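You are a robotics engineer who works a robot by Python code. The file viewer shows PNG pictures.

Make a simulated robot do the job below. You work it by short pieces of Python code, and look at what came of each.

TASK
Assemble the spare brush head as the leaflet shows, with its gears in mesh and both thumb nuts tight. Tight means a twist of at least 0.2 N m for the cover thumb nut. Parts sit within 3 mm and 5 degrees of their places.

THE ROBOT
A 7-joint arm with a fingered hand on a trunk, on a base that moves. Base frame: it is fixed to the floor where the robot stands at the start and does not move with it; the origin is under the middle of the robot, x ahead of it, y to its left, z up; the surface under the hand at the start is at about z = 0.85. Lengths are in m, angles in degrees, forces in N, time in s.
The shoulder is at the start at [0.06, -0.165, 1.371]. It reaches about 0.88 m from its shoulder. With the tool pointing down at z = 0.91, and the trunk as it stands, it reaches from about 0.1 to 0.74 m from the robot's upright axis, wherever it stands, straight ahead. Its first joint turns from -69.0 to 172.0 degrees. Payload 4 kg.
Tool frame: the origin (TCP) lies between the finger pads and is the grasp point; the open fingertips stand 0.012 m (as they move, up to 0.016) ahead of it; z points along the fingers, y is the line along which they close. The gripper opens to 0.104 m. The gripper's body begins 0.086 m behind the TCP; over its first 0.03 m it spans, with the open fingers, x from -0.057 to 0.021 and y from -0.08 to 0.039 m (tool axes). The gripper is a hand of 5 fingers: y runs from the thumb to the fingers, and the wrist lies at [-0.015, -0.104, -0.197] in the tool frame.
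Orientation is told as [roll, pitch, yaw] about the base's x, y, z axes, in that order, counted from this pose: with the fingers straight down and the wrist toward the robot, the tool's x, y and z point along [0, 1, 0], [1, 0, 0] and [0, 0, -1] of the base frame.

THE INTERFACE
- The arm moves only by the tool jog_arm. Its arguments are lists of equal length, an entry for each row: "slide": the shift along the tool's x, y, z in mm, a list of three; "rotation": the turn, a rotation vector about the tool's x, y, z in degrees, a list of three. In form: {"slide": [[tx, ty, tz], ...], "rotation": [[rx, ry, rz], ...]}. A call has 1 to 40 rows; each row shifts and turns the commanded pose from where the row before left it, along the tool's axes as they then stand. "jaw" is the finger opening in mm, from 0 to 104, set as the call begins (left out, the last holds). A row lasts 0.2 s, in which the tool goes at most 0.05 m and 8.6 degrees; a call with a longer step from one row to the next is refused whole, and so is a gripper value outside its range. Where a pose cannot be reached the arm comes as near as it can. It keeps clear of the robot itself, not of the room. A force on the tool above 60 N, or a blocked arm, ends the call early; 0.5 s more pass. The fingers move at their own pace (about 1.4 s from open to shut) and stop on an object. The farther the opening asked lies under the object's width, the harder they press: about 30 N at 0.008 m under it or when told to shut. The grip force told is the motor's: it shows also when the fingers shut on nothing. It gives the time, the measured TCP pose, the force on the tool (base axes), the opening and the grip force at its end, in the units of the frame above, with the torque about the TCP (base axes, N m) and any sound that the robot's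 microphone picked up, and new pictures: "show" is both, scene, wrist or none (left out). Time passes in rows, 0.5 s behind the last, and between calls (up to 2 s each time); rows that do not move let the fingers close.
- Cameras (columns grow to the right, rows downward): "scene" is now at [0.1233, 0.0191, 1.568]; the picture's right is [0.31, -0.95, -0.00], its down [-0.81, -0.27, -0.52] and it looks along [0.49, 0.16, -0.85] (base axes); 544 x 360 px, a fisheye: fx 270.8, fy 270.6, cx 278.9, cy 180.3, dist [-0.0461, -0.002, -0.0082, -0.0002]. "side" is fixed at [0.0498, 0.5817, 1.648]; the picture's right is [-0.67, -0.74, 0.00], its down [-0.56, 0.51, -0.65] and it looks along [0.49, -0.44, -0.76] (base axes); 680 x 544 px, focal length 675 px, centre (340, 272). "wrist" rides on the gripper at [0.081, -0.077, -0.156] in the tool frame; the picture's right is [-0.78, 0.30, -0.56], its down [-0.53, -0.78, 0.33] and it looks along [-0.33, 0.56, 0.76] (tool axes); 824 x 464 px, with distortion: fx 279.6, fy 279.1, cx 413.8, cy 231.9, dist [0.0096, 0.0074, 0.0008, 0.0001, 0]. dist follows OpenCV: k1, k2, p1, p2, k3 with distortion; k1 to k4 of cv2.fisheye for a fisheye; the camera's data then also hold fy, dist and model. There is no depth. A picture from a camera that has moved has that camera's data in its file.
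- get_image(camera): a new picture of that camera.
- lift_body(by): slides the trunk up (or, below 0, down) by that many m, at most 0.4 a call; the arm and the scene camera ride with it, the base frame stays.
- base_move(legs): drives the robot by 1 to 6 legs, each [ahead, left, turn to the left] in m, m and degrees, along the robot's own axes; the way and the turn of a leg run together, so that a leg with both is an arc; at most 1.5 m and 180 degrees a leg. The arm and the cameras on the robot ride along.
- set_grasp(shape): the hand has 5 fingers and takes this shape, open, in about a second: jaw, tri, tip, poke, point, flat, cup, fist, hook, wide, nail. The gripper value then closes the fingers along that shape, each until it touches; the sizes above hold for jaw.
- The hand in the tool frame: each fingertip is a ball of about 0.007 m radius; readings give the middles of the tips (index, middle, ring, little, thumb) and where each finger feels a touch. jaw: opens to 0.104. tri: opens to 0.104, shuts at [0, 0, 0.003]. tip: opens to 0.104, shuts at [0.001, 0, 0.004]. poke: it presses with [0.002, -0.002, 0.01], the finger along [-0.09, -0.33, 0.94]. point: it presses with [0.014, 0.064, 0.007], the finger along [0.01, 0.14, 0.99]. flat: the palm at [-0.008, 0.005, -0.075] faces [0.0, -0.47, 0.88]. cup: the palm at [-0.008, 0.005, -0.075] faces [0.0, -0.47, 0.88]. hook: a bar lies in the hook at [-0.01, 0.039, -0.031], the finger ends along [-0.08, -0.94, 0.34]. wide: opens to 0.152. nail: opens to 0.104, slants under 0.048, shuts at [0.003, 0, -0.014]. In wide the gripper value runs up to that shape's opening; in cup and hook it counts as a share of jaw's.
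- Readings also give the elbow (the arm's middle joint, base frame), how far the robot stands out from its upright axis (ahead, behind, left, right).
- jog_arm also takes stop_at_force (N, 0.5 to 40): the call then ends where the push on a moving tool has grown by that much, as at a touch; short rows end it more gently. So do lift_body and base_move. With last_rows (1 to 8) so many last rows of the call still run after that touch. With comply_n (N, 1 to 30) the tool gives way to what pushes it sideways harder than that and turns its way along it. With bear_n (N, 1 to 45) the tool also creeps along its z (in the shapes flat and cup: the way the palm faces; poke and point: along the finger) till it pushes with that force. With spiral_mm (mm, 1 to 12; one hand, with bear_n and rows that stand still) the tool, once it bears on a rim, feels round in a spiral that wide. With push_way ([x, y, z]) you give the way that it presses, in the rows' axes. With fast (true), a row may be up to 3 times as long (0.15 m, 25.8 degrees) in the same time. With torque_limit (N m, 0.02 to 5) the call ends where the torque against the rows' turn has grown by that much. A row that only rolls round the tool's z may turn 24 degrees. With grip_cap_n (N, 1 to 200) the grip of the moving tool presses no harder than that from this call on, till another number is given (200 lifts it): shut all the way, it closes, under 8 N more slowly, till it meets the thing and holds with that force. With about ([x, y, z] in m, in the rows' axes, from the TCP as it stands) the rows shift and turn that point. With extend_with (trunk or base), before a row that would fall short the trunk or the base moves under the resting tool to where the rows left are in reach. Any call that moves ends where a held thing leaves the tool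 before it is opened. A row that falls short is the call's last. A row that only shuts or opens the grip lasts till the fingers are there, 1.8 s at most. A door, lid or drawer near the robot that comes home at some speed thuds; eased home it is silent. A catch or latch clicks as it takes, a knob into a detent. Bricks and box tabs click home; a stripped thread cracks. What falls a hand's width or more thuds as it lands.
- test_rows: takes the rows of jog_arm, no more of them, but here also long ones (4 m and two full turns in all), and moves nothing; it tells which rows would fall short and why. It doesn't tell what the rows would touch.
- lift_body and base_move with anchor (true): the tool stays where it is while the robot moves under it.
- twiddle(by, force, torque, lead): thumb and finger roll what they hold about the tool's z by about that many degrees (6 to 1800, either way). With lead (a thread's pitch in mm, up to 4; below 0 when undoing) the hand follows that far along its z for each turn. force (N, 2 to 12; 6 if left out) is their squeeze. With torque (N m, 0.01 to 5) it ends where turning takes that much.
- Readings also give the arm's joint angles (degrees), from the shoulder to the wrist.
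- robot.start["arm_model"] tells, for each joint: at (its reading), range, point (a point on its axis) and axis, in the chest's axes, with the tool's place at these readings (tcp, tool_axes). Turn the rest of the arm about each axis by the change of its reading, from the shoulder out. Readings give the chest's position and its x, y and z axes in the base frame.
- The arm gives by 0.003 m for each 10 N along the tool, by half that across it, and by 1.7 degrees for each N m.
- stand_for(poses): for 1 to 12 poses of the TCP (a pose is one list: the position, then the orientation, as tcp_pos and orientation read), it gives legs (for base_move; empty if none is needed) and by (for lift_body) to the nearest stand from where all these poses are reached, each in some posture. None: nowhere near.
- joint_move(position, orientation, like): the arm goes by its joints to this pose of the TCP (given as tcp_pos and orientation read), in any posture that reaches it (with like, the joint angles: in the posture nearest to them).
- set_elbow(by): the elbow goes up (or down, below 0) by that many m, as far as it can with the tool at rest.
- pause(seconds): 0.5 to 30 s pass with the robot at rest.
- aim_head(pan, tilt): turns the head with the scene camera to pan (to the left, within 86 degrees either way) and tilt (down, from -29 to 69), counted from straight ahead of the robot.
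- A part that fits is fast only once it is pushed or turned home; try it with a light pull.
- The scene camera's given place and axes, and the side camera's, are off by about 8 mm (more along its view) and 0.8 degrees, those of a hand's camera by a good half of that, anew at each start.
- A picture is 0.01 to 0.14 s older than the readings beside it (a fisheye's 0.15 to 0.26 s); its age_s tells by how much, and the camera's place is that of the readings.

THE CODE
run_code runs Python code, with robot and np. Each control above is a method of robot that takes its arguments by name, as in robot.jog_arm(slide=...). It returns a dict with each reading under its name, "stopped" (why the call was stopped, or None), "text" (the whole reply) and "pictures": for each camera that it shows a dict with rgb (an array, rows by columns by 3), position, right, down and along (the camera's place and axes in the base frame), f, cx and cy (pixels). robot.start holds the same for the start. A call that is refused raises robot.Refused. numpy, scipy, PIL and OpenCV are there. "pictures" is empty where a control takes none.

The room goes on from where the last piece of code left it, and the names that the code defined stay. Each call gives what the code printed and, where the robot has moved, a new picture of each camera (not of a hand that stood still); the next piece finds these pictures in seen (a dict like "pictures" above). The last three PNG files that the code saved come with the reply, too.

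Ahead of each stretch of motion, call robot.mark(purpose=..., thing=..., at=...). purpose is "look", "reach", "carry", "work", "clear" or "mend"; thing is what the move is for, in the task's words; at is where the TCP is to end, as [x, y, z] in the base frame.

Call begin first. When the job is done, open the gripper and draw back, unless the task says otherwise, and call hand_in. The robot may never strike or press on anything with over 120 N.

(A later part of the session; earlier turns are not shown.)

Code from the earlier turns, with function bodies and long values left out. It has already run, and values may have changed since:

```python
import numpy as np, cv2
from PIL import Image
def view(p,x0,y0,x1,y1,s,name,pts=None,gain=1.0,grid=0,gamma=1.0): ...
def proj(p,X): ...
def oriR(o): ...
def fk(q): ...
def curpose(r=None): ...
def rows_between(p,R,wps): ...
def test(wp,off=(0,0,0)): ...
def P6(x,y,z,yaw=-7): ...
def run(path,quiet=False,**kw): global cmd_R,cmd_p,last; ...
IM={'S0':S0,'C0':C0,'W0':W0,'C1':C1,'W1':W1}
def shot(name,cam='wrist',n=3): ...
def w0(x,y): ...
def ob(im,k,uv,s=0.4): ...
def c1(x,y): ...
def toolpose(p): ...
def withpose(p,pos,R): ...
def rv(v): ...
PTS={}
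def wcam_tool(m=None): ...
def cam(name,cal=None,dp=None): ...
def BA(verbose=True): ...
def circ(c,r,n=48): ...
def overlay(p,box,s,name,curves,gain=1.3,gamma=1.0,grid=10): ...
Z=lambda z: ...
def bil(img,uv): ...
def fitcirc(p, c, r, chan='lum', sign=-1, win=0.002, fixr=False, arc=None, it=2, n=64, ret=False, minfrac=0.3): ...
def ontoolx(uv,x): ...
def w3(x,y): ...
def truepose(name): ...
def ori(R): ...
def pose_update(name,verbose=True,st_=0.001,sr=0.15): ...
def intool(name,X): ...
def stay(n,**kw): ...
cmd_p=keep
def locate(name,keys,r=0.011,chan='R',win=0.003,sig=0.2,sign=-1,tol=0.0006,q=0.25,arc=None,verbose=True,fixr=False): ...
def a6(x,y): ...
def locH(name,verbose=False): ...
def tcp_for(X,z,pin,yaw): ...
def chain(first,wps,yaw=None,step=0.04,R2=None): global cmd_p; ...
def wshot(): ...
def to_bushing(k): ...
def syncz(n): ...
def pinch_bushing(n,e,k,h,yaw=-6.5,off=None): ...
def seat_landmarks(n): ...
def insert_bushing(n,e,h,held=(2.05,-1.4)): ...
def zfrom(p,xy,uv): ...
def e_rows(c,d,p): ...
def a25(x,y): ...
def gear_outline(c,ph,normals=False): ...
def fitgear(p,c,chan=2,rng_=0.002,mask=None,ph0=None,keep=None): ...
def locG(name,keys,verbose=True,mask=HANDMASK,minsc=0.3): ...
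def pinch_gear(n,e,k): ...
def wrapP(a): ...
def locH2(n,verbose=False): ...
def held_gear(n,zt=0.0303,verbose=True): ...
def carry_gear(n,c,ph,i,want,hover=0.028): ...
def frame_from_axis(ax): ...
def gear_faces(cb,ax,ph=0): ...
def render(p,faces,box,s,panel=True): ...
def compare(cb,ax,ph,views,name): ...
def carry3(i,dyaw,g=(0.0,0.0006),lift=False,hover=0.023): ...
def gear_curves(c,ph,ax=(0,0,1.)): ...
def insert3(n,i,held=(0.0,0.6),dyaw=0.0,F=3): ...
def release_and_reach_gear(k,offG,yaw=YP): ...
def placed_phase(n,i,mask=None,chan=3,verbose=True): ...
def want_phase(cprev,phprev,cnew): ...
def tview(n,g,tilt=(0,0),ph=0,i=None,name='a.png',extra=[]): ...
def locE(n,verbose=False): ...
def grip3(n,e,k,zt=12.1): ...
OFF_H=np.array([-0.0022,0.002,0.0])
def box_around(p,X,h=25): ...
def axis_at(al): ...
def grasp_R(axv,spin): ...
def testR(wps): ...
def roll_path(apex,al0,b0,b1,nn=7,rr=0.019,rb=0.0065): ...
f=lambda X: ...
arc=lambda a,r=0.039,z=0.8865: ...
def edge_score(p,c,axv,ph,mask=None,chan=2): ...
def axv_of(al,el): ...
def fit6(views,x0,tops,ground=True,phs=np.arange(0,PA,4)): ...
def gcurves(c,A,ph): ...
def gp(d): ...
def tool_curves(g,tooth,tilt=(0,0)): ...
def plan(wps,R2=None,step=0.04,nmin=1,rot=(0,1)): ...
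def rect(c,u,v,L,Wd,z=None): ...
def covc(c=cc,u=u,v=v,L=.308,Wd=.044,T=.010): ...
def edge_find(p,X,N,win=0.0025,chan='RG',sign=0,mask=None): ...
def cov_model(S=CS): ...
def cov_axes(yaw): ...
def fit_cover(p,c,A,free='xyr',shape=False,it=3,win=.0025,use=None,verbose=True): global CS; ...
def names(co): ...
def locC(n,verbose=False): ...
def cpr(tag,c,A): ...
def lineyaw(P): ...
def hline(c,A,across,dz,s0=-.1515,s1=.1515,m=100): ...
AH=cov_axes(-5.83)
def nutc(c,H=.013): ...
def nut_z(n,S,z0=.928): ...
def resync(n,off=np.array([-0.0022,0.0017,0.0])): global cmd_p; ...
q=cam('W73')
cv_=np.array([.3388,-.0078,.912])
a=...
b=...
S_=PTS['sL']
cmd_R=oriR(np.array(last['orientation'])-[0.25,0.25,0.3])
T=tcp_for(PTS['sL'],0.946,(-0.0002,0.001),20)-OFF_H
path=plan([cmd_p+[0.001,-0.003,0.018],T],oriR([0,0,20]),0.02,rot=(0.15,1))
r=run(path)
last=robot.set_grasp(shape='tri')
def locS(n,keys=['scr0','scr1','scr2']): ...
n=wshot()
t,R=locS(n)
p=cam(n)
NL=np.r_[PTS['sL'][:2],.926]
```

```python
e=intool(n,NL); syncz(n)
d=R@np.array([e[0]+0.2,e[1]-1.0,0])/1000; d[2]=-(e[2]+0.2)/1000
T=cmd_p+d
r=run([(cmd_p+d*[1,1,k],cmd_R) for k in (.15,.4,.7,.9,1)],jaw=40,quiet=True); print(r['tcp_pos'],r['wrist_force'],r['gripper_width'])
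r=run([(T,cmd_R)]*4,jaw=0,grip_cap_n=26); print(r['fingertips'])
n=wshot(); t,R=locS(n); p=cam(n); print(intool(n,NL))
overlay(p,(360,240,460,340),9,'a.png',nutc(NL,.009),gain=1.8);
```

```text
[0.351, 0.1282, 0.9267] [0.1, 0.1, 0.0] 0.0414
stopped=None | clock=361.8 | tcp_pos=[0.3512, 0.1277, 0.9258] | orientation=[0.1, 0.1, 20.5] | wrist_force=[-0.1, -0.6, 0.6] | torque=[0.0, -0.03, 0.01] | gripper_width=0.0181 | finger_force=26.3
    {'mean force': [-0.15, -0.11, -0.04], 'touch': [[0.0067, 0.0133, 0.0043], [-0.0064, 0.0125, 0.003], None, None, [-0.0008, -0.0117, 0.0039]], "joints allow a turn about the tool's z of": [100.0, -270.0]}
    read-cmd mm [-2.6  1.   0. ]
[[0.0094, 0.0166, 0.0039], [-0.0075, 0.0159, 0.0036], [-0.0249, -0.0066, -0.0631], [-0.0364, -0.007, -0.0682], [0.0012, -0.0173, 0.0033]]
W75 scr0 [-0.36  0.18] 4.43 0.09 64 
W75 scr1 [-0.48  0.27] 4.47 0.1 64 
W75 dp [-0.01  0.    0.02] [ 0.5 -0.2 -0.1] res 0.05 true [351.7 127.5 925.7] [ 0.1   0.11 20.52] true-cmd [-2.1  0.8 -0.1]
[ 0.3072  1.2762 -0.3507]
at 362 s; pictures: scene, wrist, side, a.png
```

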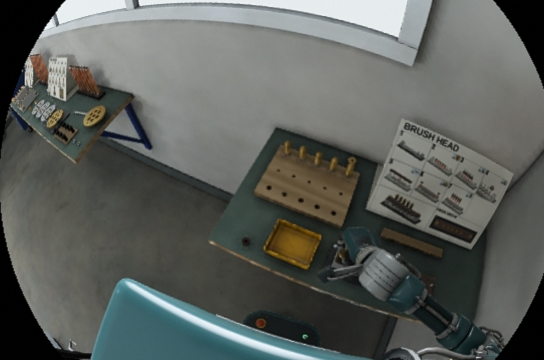

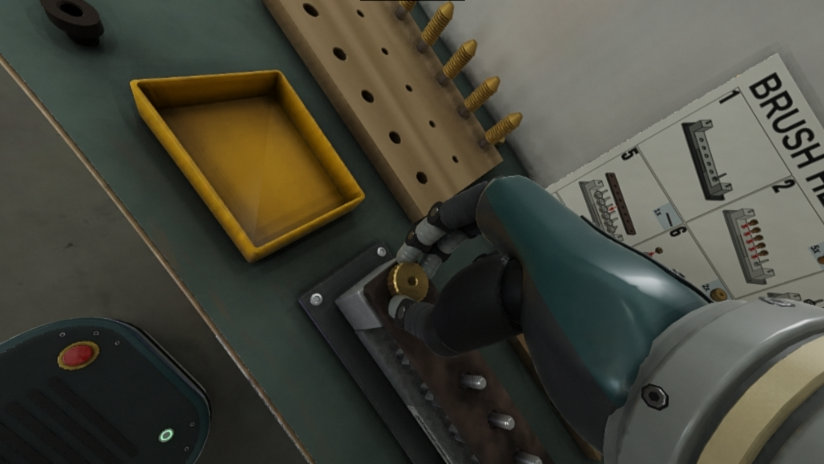

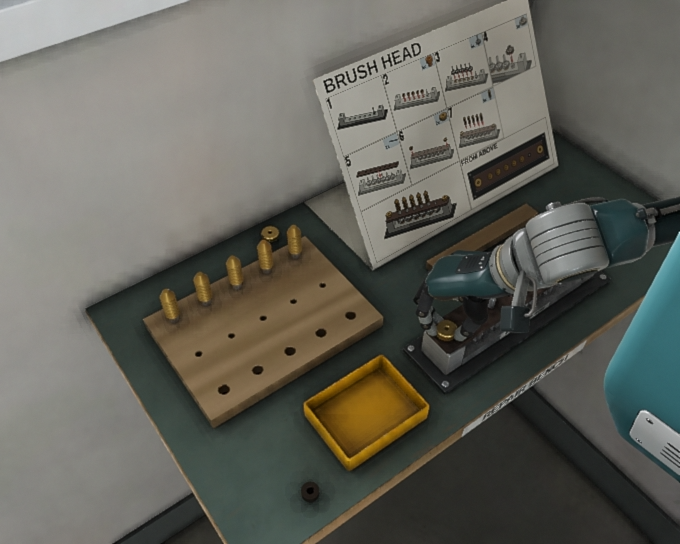

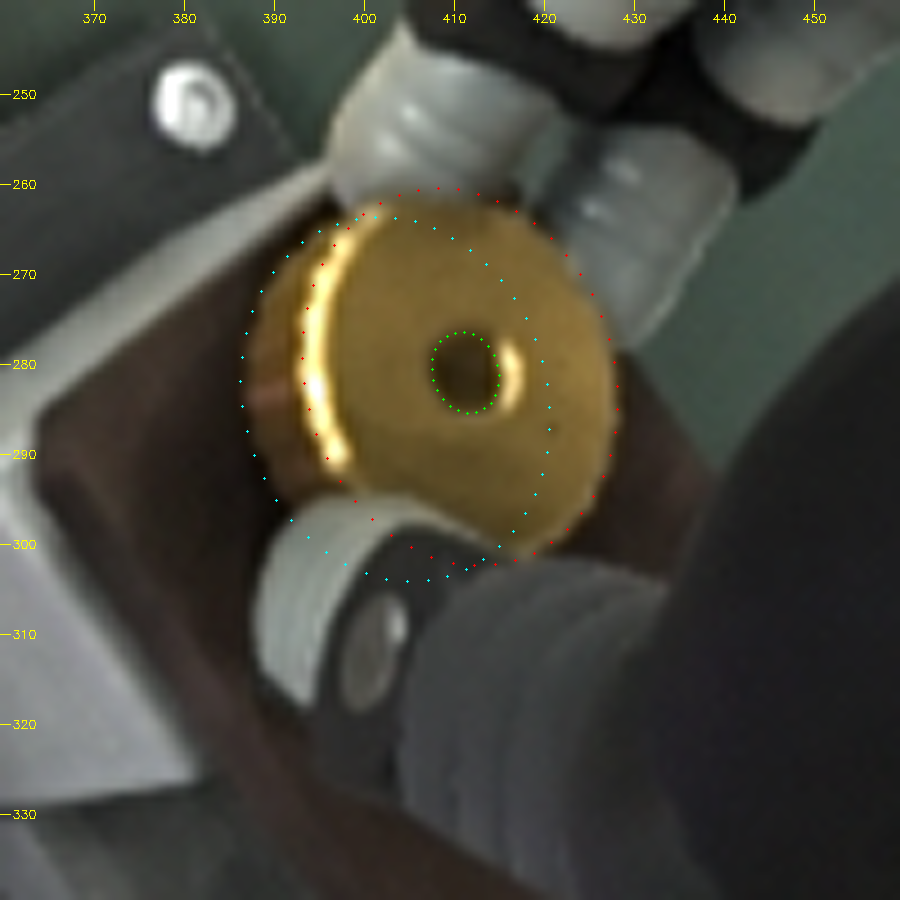

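```python
def turn_cw(total,step,c=(0.0,0.001),lead=0.00125,**kw):
    global cmd_p,cmd_R
    ax=cmd_p+cmd_R@np.array([c[0],c[1],0]); p0=cmd_p.copy(); R_0=cmd_R.copy(); y0=last['orientation'][2]
    def pose(a):
        Q=rv([0,0,-np.radians(a)]); return ax+Q@(p0-ax)-Z(lead*a/360), Q@R_0
    r=run([pose(a) for a in np.arange(step,total+1e-6,step)],**kw)
    if r['stopped']:
        cmd_p,cmd_R=pose(y0-r['orientation'][2])
    print('turned',round(y0-r['orientation'][2],1),r['fingertips'])
    return r
robot.mark(purpose='work',thing='thumb nut',at=[.3528,.1282,.9256])
r=turn_cw(50,2.5,torque_limit=0.3)
n=wshot(); t,R=locS(n); p=cam(n); print(intool(n,NL))
overlay(p,(360,240,460,340),9,'a.png',nutc(NL,.009),gain=1.8);
```

```text
stopped=stopped in row 17: the torque grew by the amount asked; the commanded pose is now the measured one | clock=366.8 | tcp_pos=[0.3516, 0.1295, 0.9266] | orientation=[0.4, 0.0, -19.8] | wrist_force=[1.4, 1.7, -0.2] | torque=[0.01, -0.04, 0.25] | gripper_width=0.0174 | finger_force=26.2
    {'touch': [[0.0065, 0.0132, 0.0037], [-0.0087, 0.0121, 0.0027], None, None, [0.0005, -0.0136, 0.0017]], "joints allow a turn about the tool's z of": [60.0, -320.0], 'stopped in row 17': 'the torque grew by the amount asked; the commanded pose is now the measured one'}
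    read-cmd mm [-2.3  2.   1. ]
turned 40.3 [[0.0089, 0.0162, 0.0048], [-0.0098, 0.0157, 0.003], [-0.0252, -0.0035, -0.0662], [-0.0375, -0.0054, -0.0715], [-0.0001, -0.0163, 0.0021]]
W76 scr0 [0.43 0.5 ] 4.45 0.12 64 
W76 scr1 [0.16 0.71] 4.56 0.09 64 
W76 dp [-0.04  0.03  0.23] [-0.1 -0.8 -0.6] res 0.38 true [351.5 128.7 926. ] [  0.36   0.01 -19.57] true-cmd [-2.3  1.4  0.4]
[-0.0861  1.3736  0.0242]
at 367 s; pictures: scene, wrist, side, a.png
```

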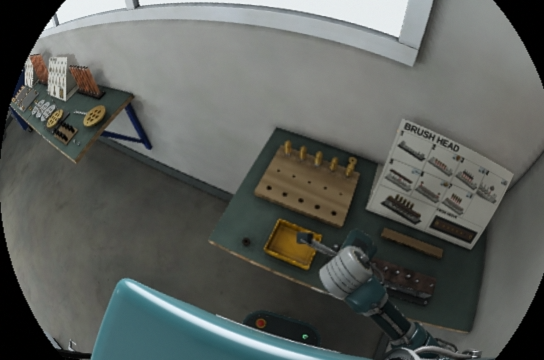

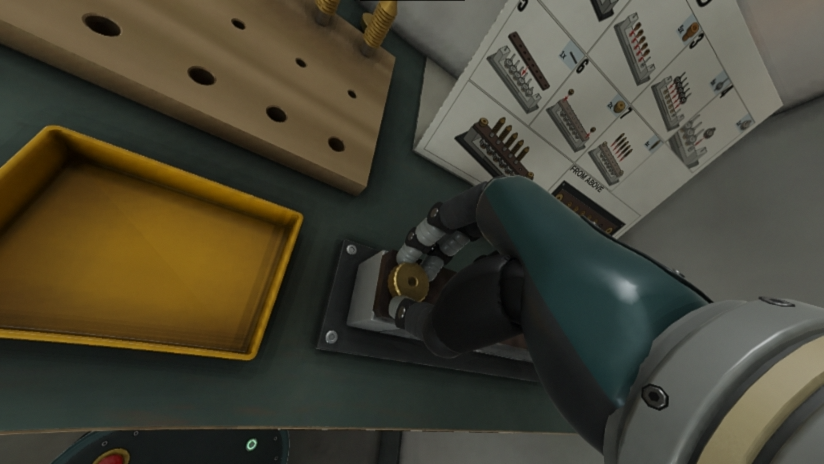

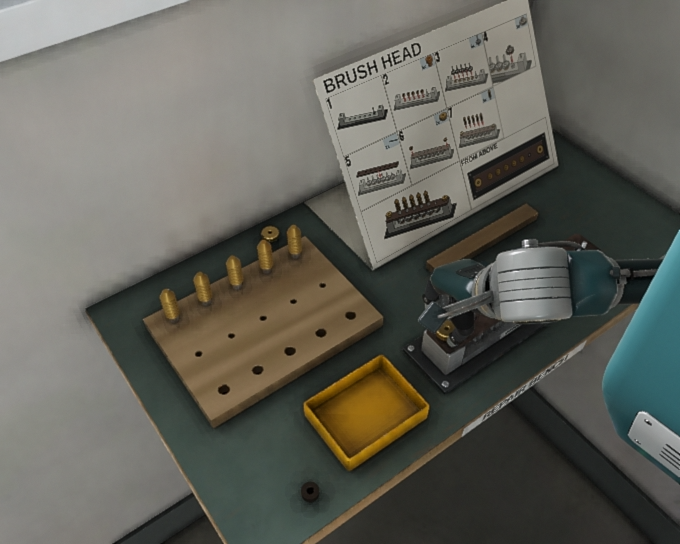

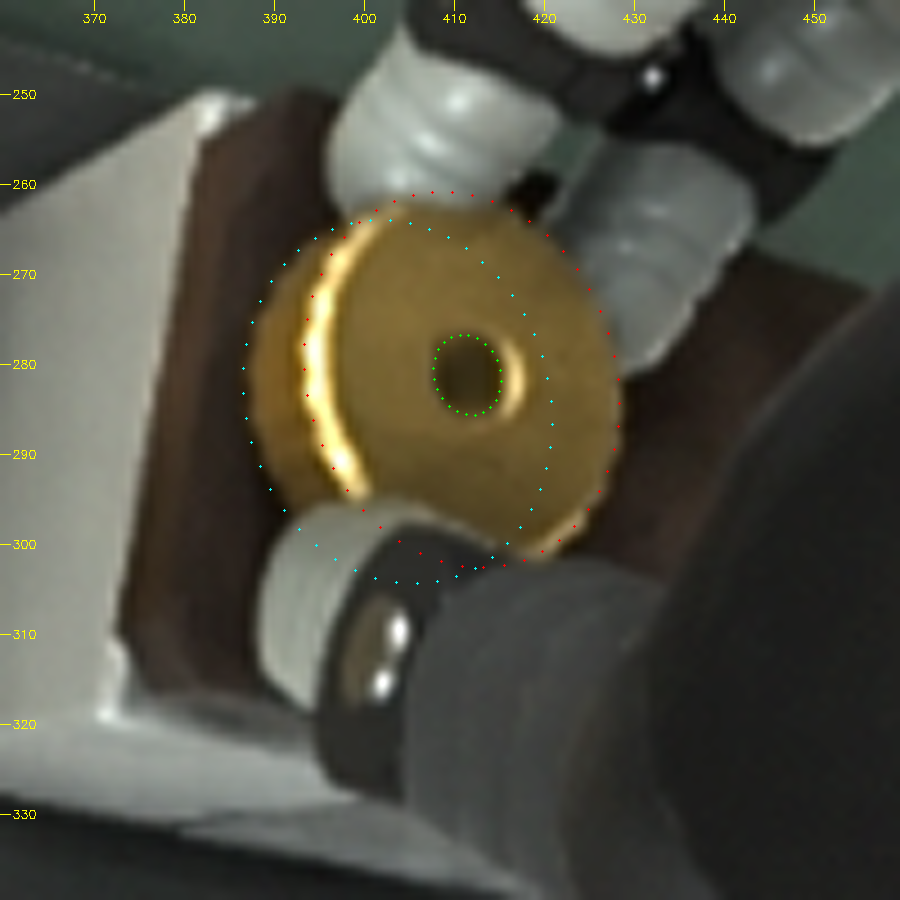

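```python
r=turn_cw(6,1.5,torque_limit=0.12)
print(r['torque'],r.get('sound'))
```

```text
stopped=None | clock=367.9 | tcp_pos=[0.3501, 0.1282, 0.9255] | orientation=[0.3, -0.1, -25.7] | wrist_force=[-1.4, -2.4, 1.3] | torque=[-0.03, 0.0, 0.21] | gripper_width=0.0165 | finger_force=26.1
    {'touch': [[0.0079, 0.0121, 0.0036], [-0.0058, 0.0126, 0.0039], None, None, [0.0005, -0.0131, 0.003]], "joints allow a turn about the tool's z of": [60.0, -320.0]}
    read-cmd mm [-3.8  0.7 -0.1]
turned 5.9 [[0.0096, 0.0152, 0.0041], [-0.0083, 0.0159, 0.0038], [-0.0252, -0.0035, -0.0662], [-0.0375, -0.0054, -0.0715], [0.0001, -0.0168, 0.0032]]
[-0.03, 0.0, 0.21] None
at 368 s; pictures: scene, wrist, side
```

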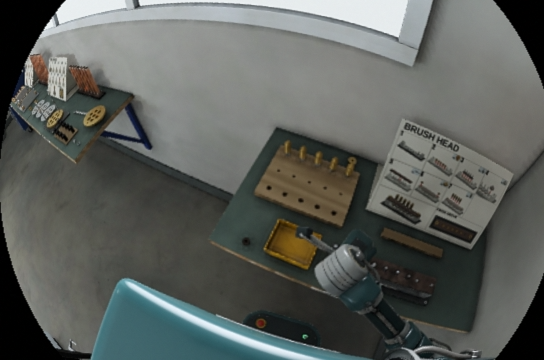

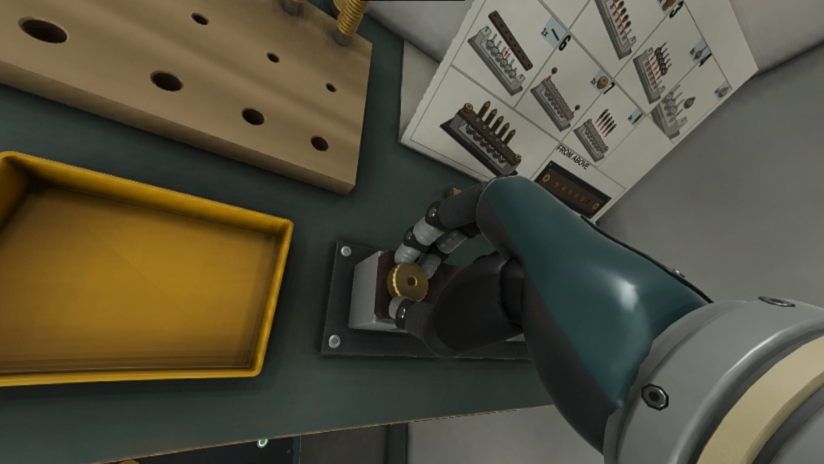

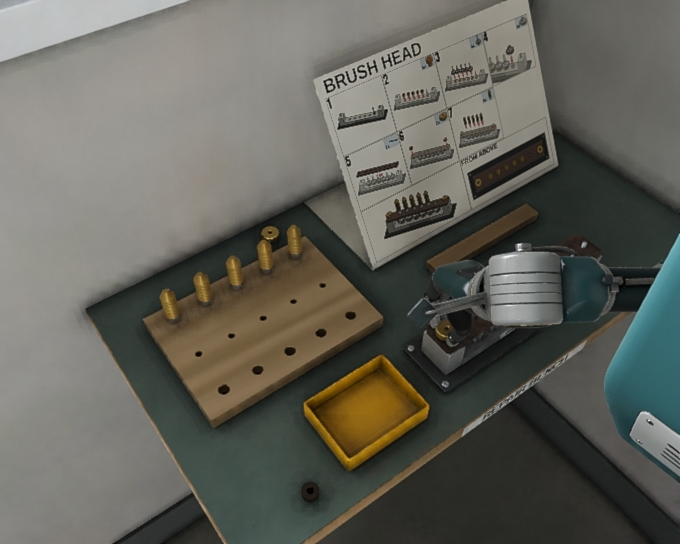

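```python
n=wshot(); t,R=locS(n)
def unwrap(nm,S,ztop,zs=None):
    q=cam(nm); t,R=truepose(nm); g=q['f32'].mean(2).astype(np.float32)
    o=fitcirc(q,np.r_[S[:2],ztop],.0033,'lum',1,win=.0012,it=2); c=o[0]
    a=np.radians(np.arange(-180,180,0.25))+np.radians(ori(R)[2])
    rows=[]
    for r_,z_ in [(r_,0) for r_ in np.linspace(.0105,.0155,30)]+[(.014,-z_) for z_ in np.linspace(0,.008,40)]:
        X=c+np.c_[np.cos(a)*r_,np.sin(a)*r_,np.full(len(a),z_)]
        rows.append(bil(g,proj(q,X)))
    A=np.array(rows); B=cv2.GaussianBlur(A.astype(np.float32),(0,0),sigmaX=30,sigmaY=.1)
    return np.clip(128+(A-B)/(B+10)*600,0,255).astype(np.uint8)
ims=[]
for nm in ['W74','W75','W76',n]:
    im=cv2.resize(unwrap(nm,PTS['sL'],.926),None,fx=1,fy=2.5); im=cv2.cvtColor(im,cv2.COLOR_GRAY2RGB); cv2.putText(im,nm+' yaw %.1f'%ori(truepose(nm)[1])[2],(5,20),0,.6,(255,255,0),2); ims+= [im,np.zeros((4,im.shape[1],3),np.uint8)]
Image.fromarray(np.vstack(ims)).save('a.png')
Image.fromarray(np.hstack([view(IM[k],384,256,434,306,10,None,gain=2.0) for k in ['W75','W76',n]])).save('b.png')
```

```text
W77 scr0 [-1.71  0.17] 4.44 0.13 64 
W77 scr1 [-1.54  0.33] 4.49 0.09 64 
W77 dp [ 0.02 -0.02  0.2 ] [ 1.6 -0.1  0.4] res 0.36 true [351.7 128.1 925.9] [  0.32  -0.11 -25.5 ] true-cmd [-2.2  0.6  0.3]
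at 368 s; pictures: a.png, b.png
```

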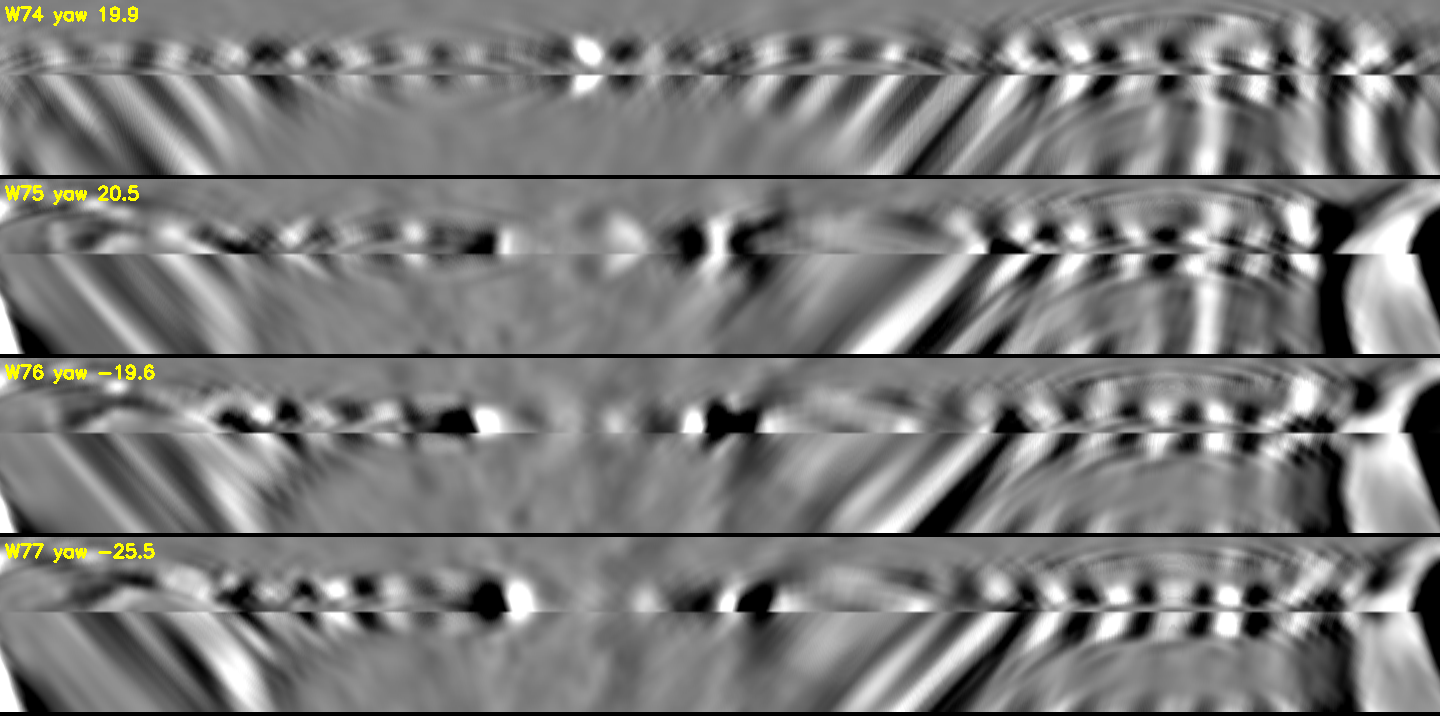

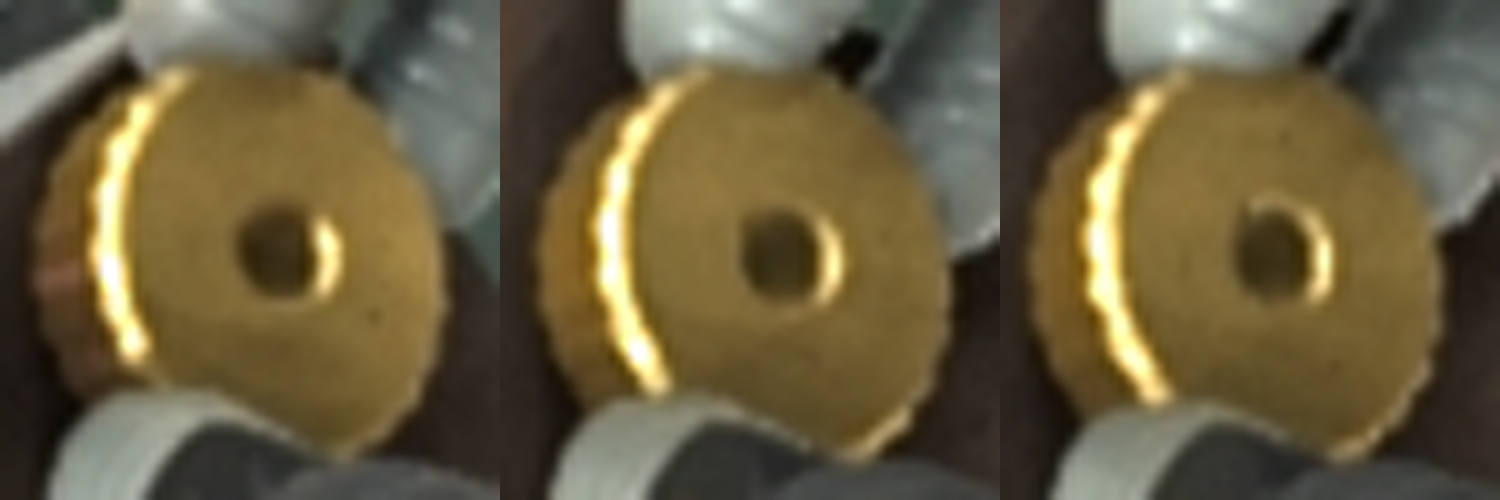

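```python
r=turn_cw(20,2.5,torque_limit=0.17,jaw=0,grip_cap_n=200)
print(r['torque'],r.get('sound'))
n=wshot(); t,R=locS(n)
ims=[]
for nm in ['W76','W77',n]:
    im=cv2.resize(unwrap(nm,PTS['sL'],.926),None,fx=1,fy=2.5); im=cv2.cvtColor(im,cv2.COLOR_GRAY2RGB); cv2.putText(im,nm+' yaw %.1f'%ori(truepose(nm)[1])[2],(5,20),0,.6,(255,255,0),2); ims+= [im,np.zeros((4,im.shape[1],3),np.uint8)]
Image.fromarray(np.vstack(ims)).save('a.png')
```

```text
stopped=None | clock=370.4 | tcp_pos=[0.3498, 0.1274, 0.925] | orientation=[0.1, 0.2, -46.1] | wrist_force=[-2.6, -3.4, -1.3] | torque=[-0.05, 0.01, 0.29] | gripper_width=0.0147 | finger_force=30.2
    {'touch': [[0.0131, 0.0112, 0.0029], [-0.0044, 0.0116, 0.0032], None, None, [0.0005, -0.0114, 0.002]], "joints allow a turn about the tool's z of": [40.0, -340.0]}
    read-cmd mm [-4.3 -0.3 -0.6]
turned 20.4 [[0.0152, 0.0127, 0.003], [-0.0069, 0.0155, 0.0028], [-0.0252, -0.0035, -0.0662], [-0.0375, -0.0054, -0.0715], [-0.0007, -0.0159, 0.0019]]
[-0.05, 0.01, 0.29] None
W78 scr0 [0.62 0.52] 4.43 0.09 64 
W78 scr1 [0.71 0.73] 4.52 0.08 64 
W78 dp [-0.03  0.02  0.22] [-0.5 -0.4  0.5] res 0.29 true [349.3 127.  925.5] [  0.06   0.19 -45.88] true-cmd [-4.8 -0.7 -0.1]
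at 370 s; pictures: scene, wrist, side, a.png
```

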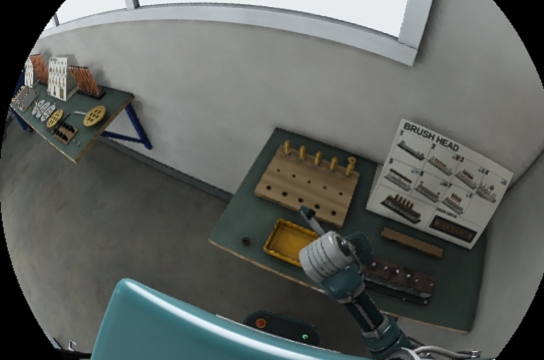

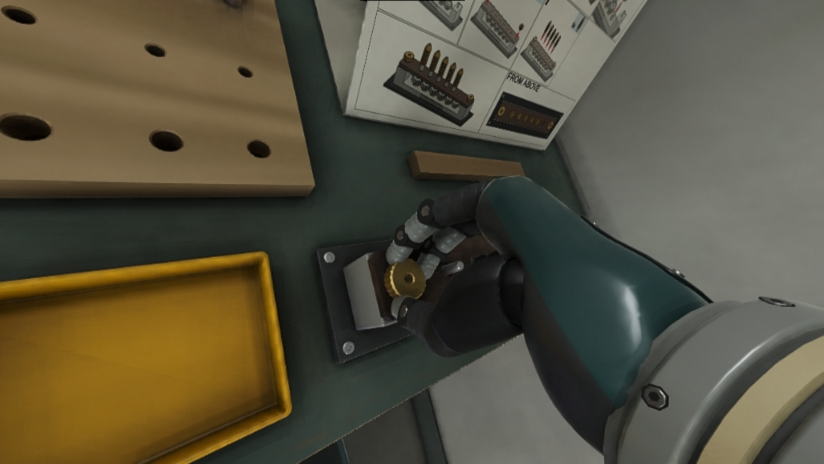

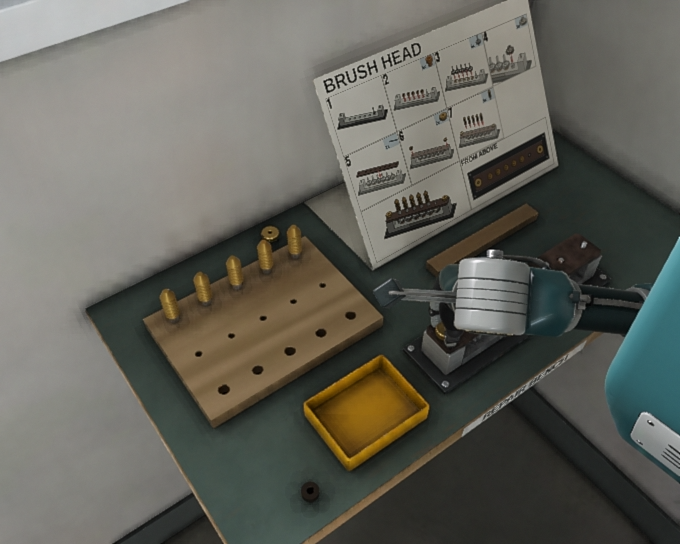

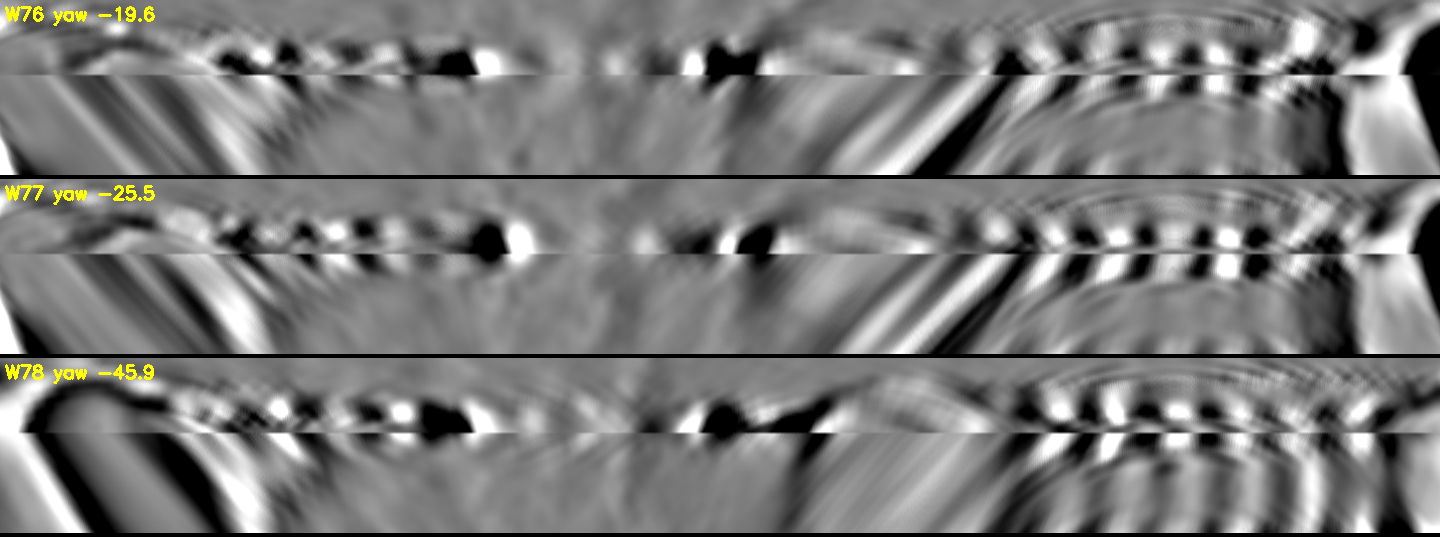

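```python
def seg(a,b,ra,rb,m=4): return [(*(np.array(a)+(np.array(b)-np.array(a))*k),ra+(rb-ra)*k) for k in np.linspace(0,1,m)]
def hand_model(op=36,shape='tip'):
    h=op/2+7; ix=0.5 if shape=='tip' else 8.7; S={}
    dip=(ix+(1.5 if shape=='tip' else .3),h*.88+11,-10.5); pip=(ix+(4.5 if shape=='tip' else .8),h*.6+24.4,-34.5); mcp=(10,26,-76)
    S['index']=seg((ix,h,3.7),dip,7,8)+seg(dip,pip,8,9)+seg(pip,mcp,9,11,5)
    if shape=='tri': S['middle']=seg((-8.7,h,3.7),(-8.7,dip[1],dip[2]),7,8)+seg((-8.7,dip[1],dip[2]),(-9,pip[1],pip[2]),8,9)+seg((-9,pip[1],pip[2]),(-9,28,-78),9,11,5)
    else: S['middle']=seg((-9,-4,-47),(-9,0,-31),7,8)+seg((-9,0,-31),(-9,23,-34),8,9)+seg((-9,23,-34),(-9,28,-78),9,11,5)
    S['ring']=seg((-25,-7,-55),(-26,-4,-38),7,8)+seg((-26,-4,-38),(-28,17,-39),8,9)+seg((-28,17,-39),(-28,25,-80),9,11,5)
    S['little']=seg((-37,-8,-62),(-40,-5,-48),7,7)+seg((-40,-5,-48),(-43,12,-49),7,8)+seg((-43,12,-49),(-46,18,-84),8,11,4)
    tip_=(0,-h-.5,2.7); ip=(0,-h*.8-14.5,-19.4); tm=(-1,-h*.45-36,-48); cmc=(-2,-42,-92)
    S['thumb']=seg(tip_,ip,8,9.5)+seg(ip,tm,9.5,13)+seg(tm,cmc,14,20,5)
    S['palm']=sum([seg((x_,22,-88),(x_*.6-7,-50,-135),15,20,7) for x_ in (6,-10,-26,-42)],[])
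    S['wrist']=seg((-15,-55,-145),(-15,-104,-197),36,46,4)
    S['cam']=[(86,-84,-166,24)]+seg((86,-84,-166),(20,-95,-185),12,12)
    return {k:np.array(v,float) for k,v in S.items()}
def draw_hand(q,t,R,H,box,s):
    im=view(q,*box,s,None,gain=1.7,grid=20)
    for k,v in H.items():
        X=t+v[:,:3]/1000@R.T; uv=proj(q,X); rr=v[:,3]/1000*q['f']/((X-q['position'])@q['along'])
        for a,b in zip(uv,rr): cv2.circle(im,(int((a[0]-box[0]+.5)*s),int((a[1]-box[1]+.5)*s)),int(b*s),(255,255,0),1)
    return im
a=draw_hand(cam('S67'),*truepose('W67'),hand_model(42,'tri'),(470,190,630,320),5)
b=draw_hand(cam('S73'),*truepose('W73'),hand_model(91,'tip'),(390,260,550,390),5)
Image.fromarray(np.hstack([a,b])).save('a.png')
Image.fromarray(draw_hand(cam('W68'),*truepose('W68'),{k:v for k,v in hand_model(39,'tip').items() if k not in('cam','wrist')},(360,140,680,420),4)).save('b.png')
```

```text
at 370 s; pictures: a.png, b.png
```

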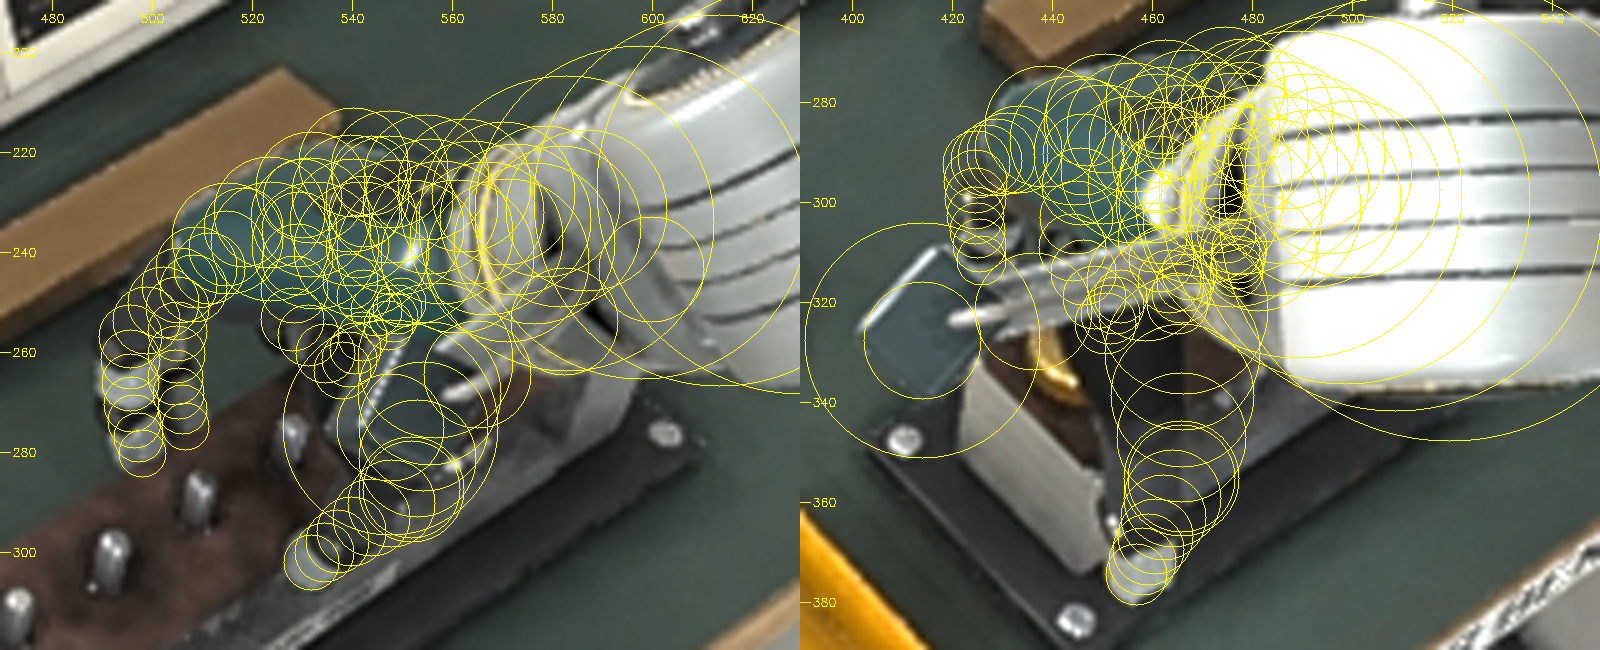

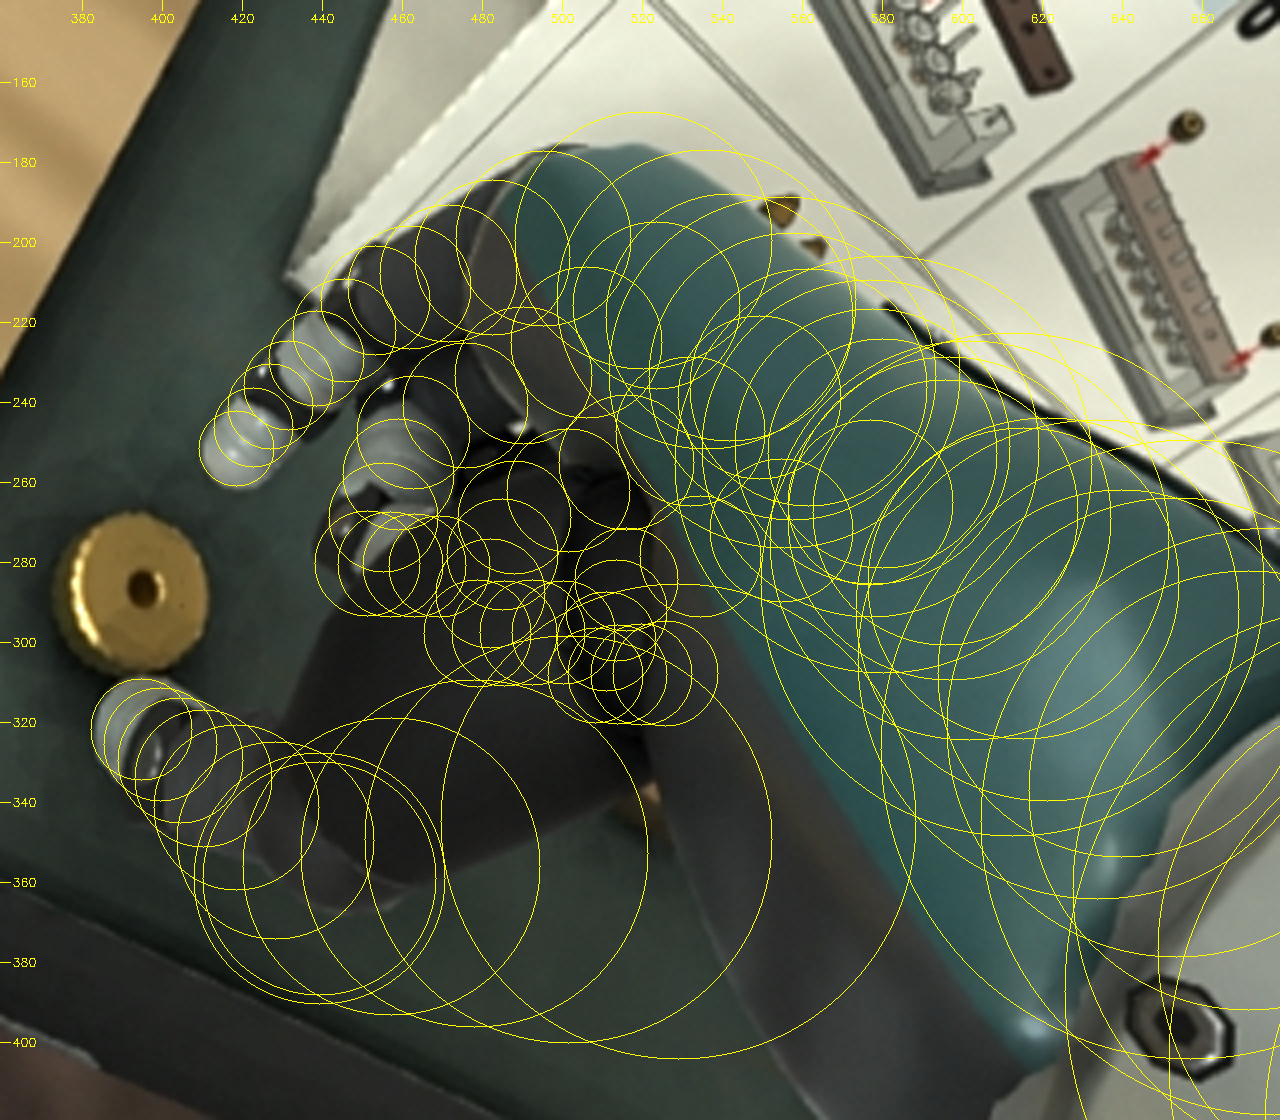

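```python
_hm=hand_model
def hand_model(op=36,shape='tip'):
    H=_hm(op,shape); h=op/2+7
    tip_=(0,-h-.5,2.7); ip=(0,-h*.8-14.5,-19.4); tm=(-1,-h*.45-28,-48); cmc=(0,-23,-85)
    H['thumb']=np.array(seg(tip_,ip,8,9.5)+seg(ip,tm,9.5,12.5)+seg(tm,cmc,13,20,5))
    H['cam']=np.array([(85,-83,-164,20)]+seg((86,-84,-166),(20,-95,-185),10,10))
    return H
WN=np.array([.9949,-.1013,0]); WA=np.array([.1013,.9949,0]); NB=PTS['nutB'].copy()
BRS={i:PTS['br1']+(PTS['br5']-PTS['br1'])*(i-1)/4 for i in range(1,6)}
def clear(t,R,H,brs=(1,2,3,4,5)):
    out={}
    S=np.vstack(list(H.values())); nm=sum([[k]*len(v) for k,v in H.items()],[])
    X=t+S[:,:3]/1000@R.T; r=S[:,3]; nn=(X-NB)@WN*1000; al=(X-NB)@WA*1000; z=X[:,2]*1000
    def put(k,d): j=np.argmin(d); out[k]=(round(float(d[j]),1),nm[j])
    put('wall',36-nn-r)
    for i in brs:
        b=BRS[i]; rho=np.linalg.norm(X[:,:2]-b[:2],axis=1)*1000
        d=np.min([np.hypot(np.maximum(rho-rb,0),z-zb) for zb,rb in [(zz,10) for zz in range(871,928,4)]+[(931,8),(935,6),(939,4)]],axis=0)
        put('br%d'%i,d-r)
    put('board',np.sqrt(np.maximum(nn+46.4,0)**2+np.maximum(-37.7-al,0)**2+np.maximum(z-871,0)**2)-r)
    a=np.array([-154,853.]); dd=np.array([.5,.866]); P=np.c_[nn,z]-a; s=np.clip(P@dd,0,302); dist=np.linalg.norm(P-s[:,None]*dd,axis=1)
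    put('leaf',np.hypot(dist,np.maximum(al+91,0))-r-3)
    return out
def RB(yaw,th): return oriR([0,0,yaw])@rv([0,np.radians(th),0])
res=[]
H=hand_model(34)
for yaw in range(-90,60,5):
    for th in range(-30,31,5):
        R_=RB(yaw,th); t_=np.r_[NB[:2],.8602]-R_@np.array([.0003,0,.003])
        c=clear(t_,R_,H); res.append((min(v[0] for v in c.values()),yaw,th,c))
for x in sorted(res,key=lambda x:-x[0])[:14]: print(x[:3],{k:v for k,v in x[3].items() if v[0]<22})
print('upright'); 
for x in sorted([x for x in res if x[2]==0],key=lambda x:-x[0])[:4]: print(x[:3],{k:v for k,v in x[3].items() if v[0]<22})
for th in (5,10,15):
    x=sorted([x for x in res if x[2]==th],key=lambda x:-x[0])[0]; print(x[:3],{k:v for k,v in x[3].items() if v[0]<22})
```

```text
(11.6, -65, 15) {'wall': (11.6, 'index'), 'br5': (12.4, 'palm'), 'board': (16.7, 'thumb')}
(11.1, -60, 20) {'wall': (11.1, 'index'), 'br5': (11.5, 'thumb'), 'board': (13.1, 'thumb')}
(9.0, -70, 15) {'wall': (14.8, 'index'), 'br5': (9.0, 'palm'), 'board': (17.2, 'ring')}
(8.7, -65, 10) {'wall': (8.7, 'index'), 'br5': (17.7, 'palm'), 'board': (18.4, 'thumb')}
(8.5, -60, 15) {'wall': (8.5, 'index'), 'br5': (14.9, 'palm'), 'board': (14.8, 'thumb')}
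(8.1, -65, 20) {'wall': (14.1, 'index'), 'br5': (8.1, 'palm'), 'board': (13.8, 'ring')}
(8.0, -55, 20) {'wall': (8.0, 'index'), 'br5': (10.8, 'thumb'), 'board': (11.5, 'thumb')}
(6.6, -75, 15) {'wall': (9.4, 'cam'), 'br5': (6.6, 'palm'), 'board': (16.7, 'ring')}
(6.4, 50, -25) {'wall': (7.0, 'little'), 'br5': (6.4, 'thumb'), 'board': (12.6, 'thumb')}
(6.4, 55, -25) {'wall': (7.1, 'little'), 'br5': (6.4, 'thumb'), 'board': (14.5, 'thumb'), 'leaf': (15.6, 'wrist')}
(6.2, 45, -25) {'wall': (7.0, 'little'), 'br5': (6.2, 'thumb'), 'board': (10.9, 'thumb')}
(5.9, -50, 25) {'wall': (7.3, 'index'), 'br5': (5.9, 'thumb'), 'board': (8.6, 'thumb')}
(5.9, 30, -30) {'wall': (6.8, 'index'), 'br4': (14.0, 'thumb'), 'br5': (6.7, 'thumb'), 'board': (5.9, 'thumb')}
(5.8, -65, 25) {'wall': (15.1, 'index'), 'br5': (5.8, 'palm'), 'board': (9.7, 'ring')}
upright
(-1.9, -55, 0) {'wall': (-1.9, 'index'), 'board': (17.3, 'thumb')}
(-4.1, -60, 0) {'wall': (-4.1, 'cam'), 'board': (19.4, 'thumb')}
(-4.1, -50, 0) {'wall': (-4.1, 'index'), 'board': (15.4, 'thumb')}
(-6.0, -45, 0) {'wall': (-6.0, 'index'), 'board': (13.7, 'thumb')}
(3.1, -60, 5) {'wall': (3.1, 'index'), 'board': (17.9, 'thumb')}
(8.7, -65, 10) {'wall': (8.7, 'index'), 'br5': (17.7, 'palm'), 'board': (18.4, 'thumb')}
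(11.6, -65, 15) {'wall': (11.6, 'index'), 'br5': (12.4, 'palm'), 'board': (16.7, 'thumb')}
at 370 s; pictures: none, as the robot has not moved
```

```python
RBn=RB(-65,11); print(ori(RBn))
tB=np.r_[NB[:2],.8602]-RBn@np.array([.0003,0,.003]); print(tB, clear(tB,RBn,hand_model(34)))
def testP(poses):
    p_,R_=curpose(); sl,ro=rows_between(p_,R_,[(np.array(a),b) for a,b in poses]); return robot.test_rows(slide=sl,rotation=ro)['text'].split('fingertips')[0]
pre=[([.37,.13,.97],cmd_R),([.55,.16,.99],RBn),(tB+[-.01,0,.115],RBn),(tB+Z(.03),RBn),(tB,RBn)]
print(testP(pre))
sR=PTS['sR']
for y0,y1 in [(10,-60),(0,-75),(-10,-90)]:
    print(y0,y1,testP(pre+[(tB+Z(.115),RBn),([.45,.12,.98],RBn),(np.r_[sR[:2],.97],RB(y0,11)),(np.r_[sR[:2],.93],RB(y0,11)),(np.r_[sR[:2],.93],RB((y0+y1)/2,11)),(np.r_[sR[:2],.93],RB(y1,11)),(np.r_[sR[:2],.93],RB(y1,0))]))
```

```text
[ 11.   0. -65.]
[0.6978 0.1583 0.8631] {'wall': (9.3, 'index'), 'br1': (135.9, 'wrist'), 'br2': (97.6, 'wrist'), 'br3': (61.3, 'wrist'), 'br4': (28.9, 'thumb'), 'br5': (16.5, 'palm'), 'board': (18.1, 'thumb'), 'leaf': (50.7, 'palm')}
every row is in reach

10 -60 every row is in reach

0 -75 every row is in reach

-10 -90 every row is in reach
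at 370 s; pictures: scene, wrist, side
```

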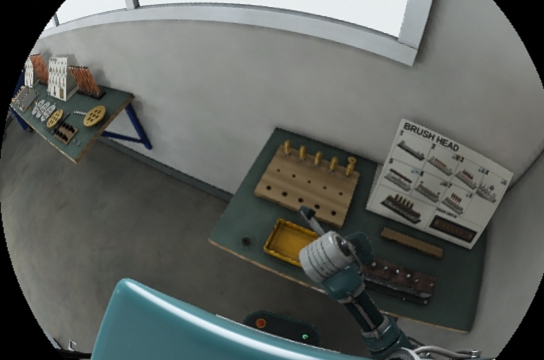

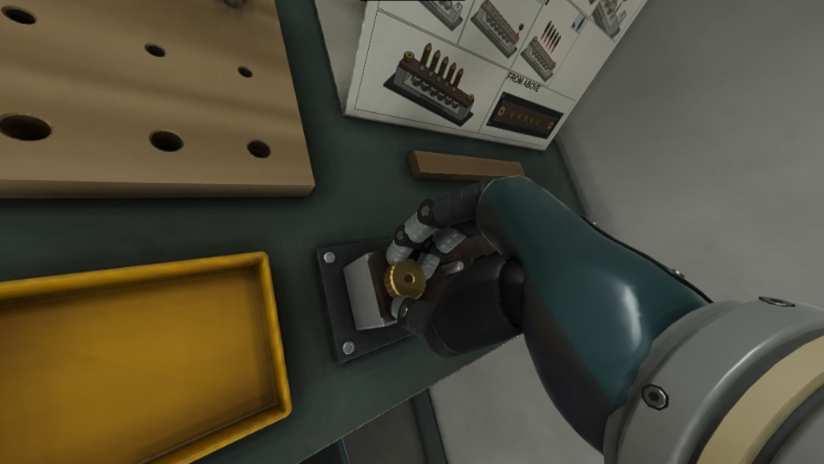

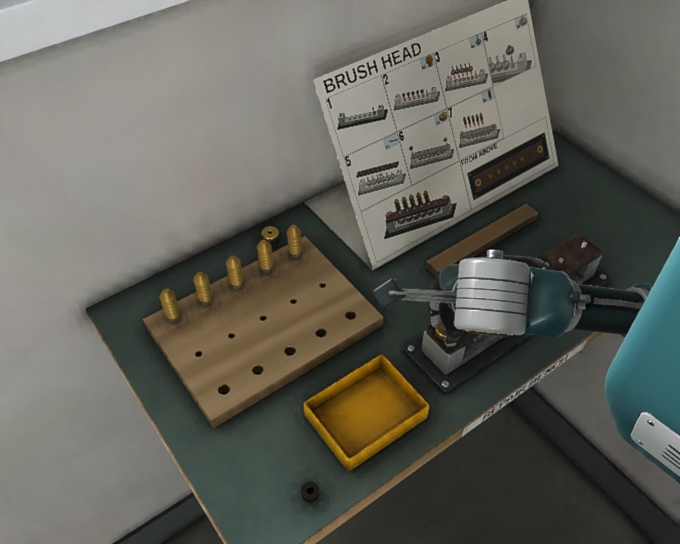

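```python
robot.mark(purpose='clear',thing='thumb nut',at=(cmd_p+[0.02,0.005,0.04]).tolist())
run([(cmd_p.copy(),cmd_R)],jaw=46,quiet=True)
r=run([(cmd_p+dd,cmd_R) for dd in ([0,0,.004],[0,0,.016],[.006,.002,.03],[.018,.005,.04])])
cmd_p=np.array(r['tcp_pos'])-np.array([-0.0022,0.0012,0]); cmd_R=oriR(np.array(r['orientation'])-[0.2,0.15,0.15])
robot.mark(purpose='reach',thing='thumb nut',at=tB.tolist())
last=robot.set_grasp(shape='tip')
T=tB+Z(.026)-WN*.003-np.array([-0.0022,0.0012,0])
path=plan([np.array([.52,.155,.985]),T+[-.05,0.002,.098],T+[-.006,0,.065],T],RBn,0.032,rot=(0,.55))
print(len(path),[min(v[0] for v in clear(a+[-.002,.001,0],b,hand_model(36)).values()) for a,b in path])
r=run(path,jaw=35); print(r['fingertips'],r['elbow'])
n=wshot(); p=cam(n)
view(p,250,150,560,400,4,'a.png',gain=1.6,grid=20,pts=proj(p,circ(NB,.014)));
```

```text
stopped=None | clock=374.1 | tcp_pos=[0.3683, 0.1331, 0.9662] | orientation=[0.4, 0.3, -46.1] | wrist_force=[-0.9, 0.0, -0.4] | torque=[-0.02, 0.01, 0.01] | gripper_width=0.046 | finger_force=0.0
    {"joints allow a turn about the tool's z of": [30.0, -330.0]}
    read-cmd mm [-3.8  0.4  0.6]
17 [86.1, 88.1, 90.5, 93.3, 96.4, 92.5, 75.4, 58.7, 45.6, 37.3, 37.9, 33.4, 23.5, 17.0, 14.5, 12.9, 11.8]
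stopped=None | clock=379.8 | tcp_pos=[0.6964, 0.1609, 0.8887] | orientation=[11.0, 0.2, -64.6] | wrist_force=[0.6, 0.0, 0.2] | torque=[-0.02, -0.01, 0.01] | gripper_width=0.035 | finger_force=0.1
    {"joints allow a turn about the tool's z of": [10.0, -90.0]}
    read-cmd mm [-0.6  3.5 -0.4]
[[0.0, 0.0247, 0.0053], [-0.0084, -0.0038, -0.0469], [-0.0251, -0.0066, -0.0546], [-0.0372, -0.0081, -0.0625], [0.0003, -0.0248, 0.0029]] [0.3339, 0.0779, 1.1713]
at 380 s; pictures: scene, wrist, side, a.png
```

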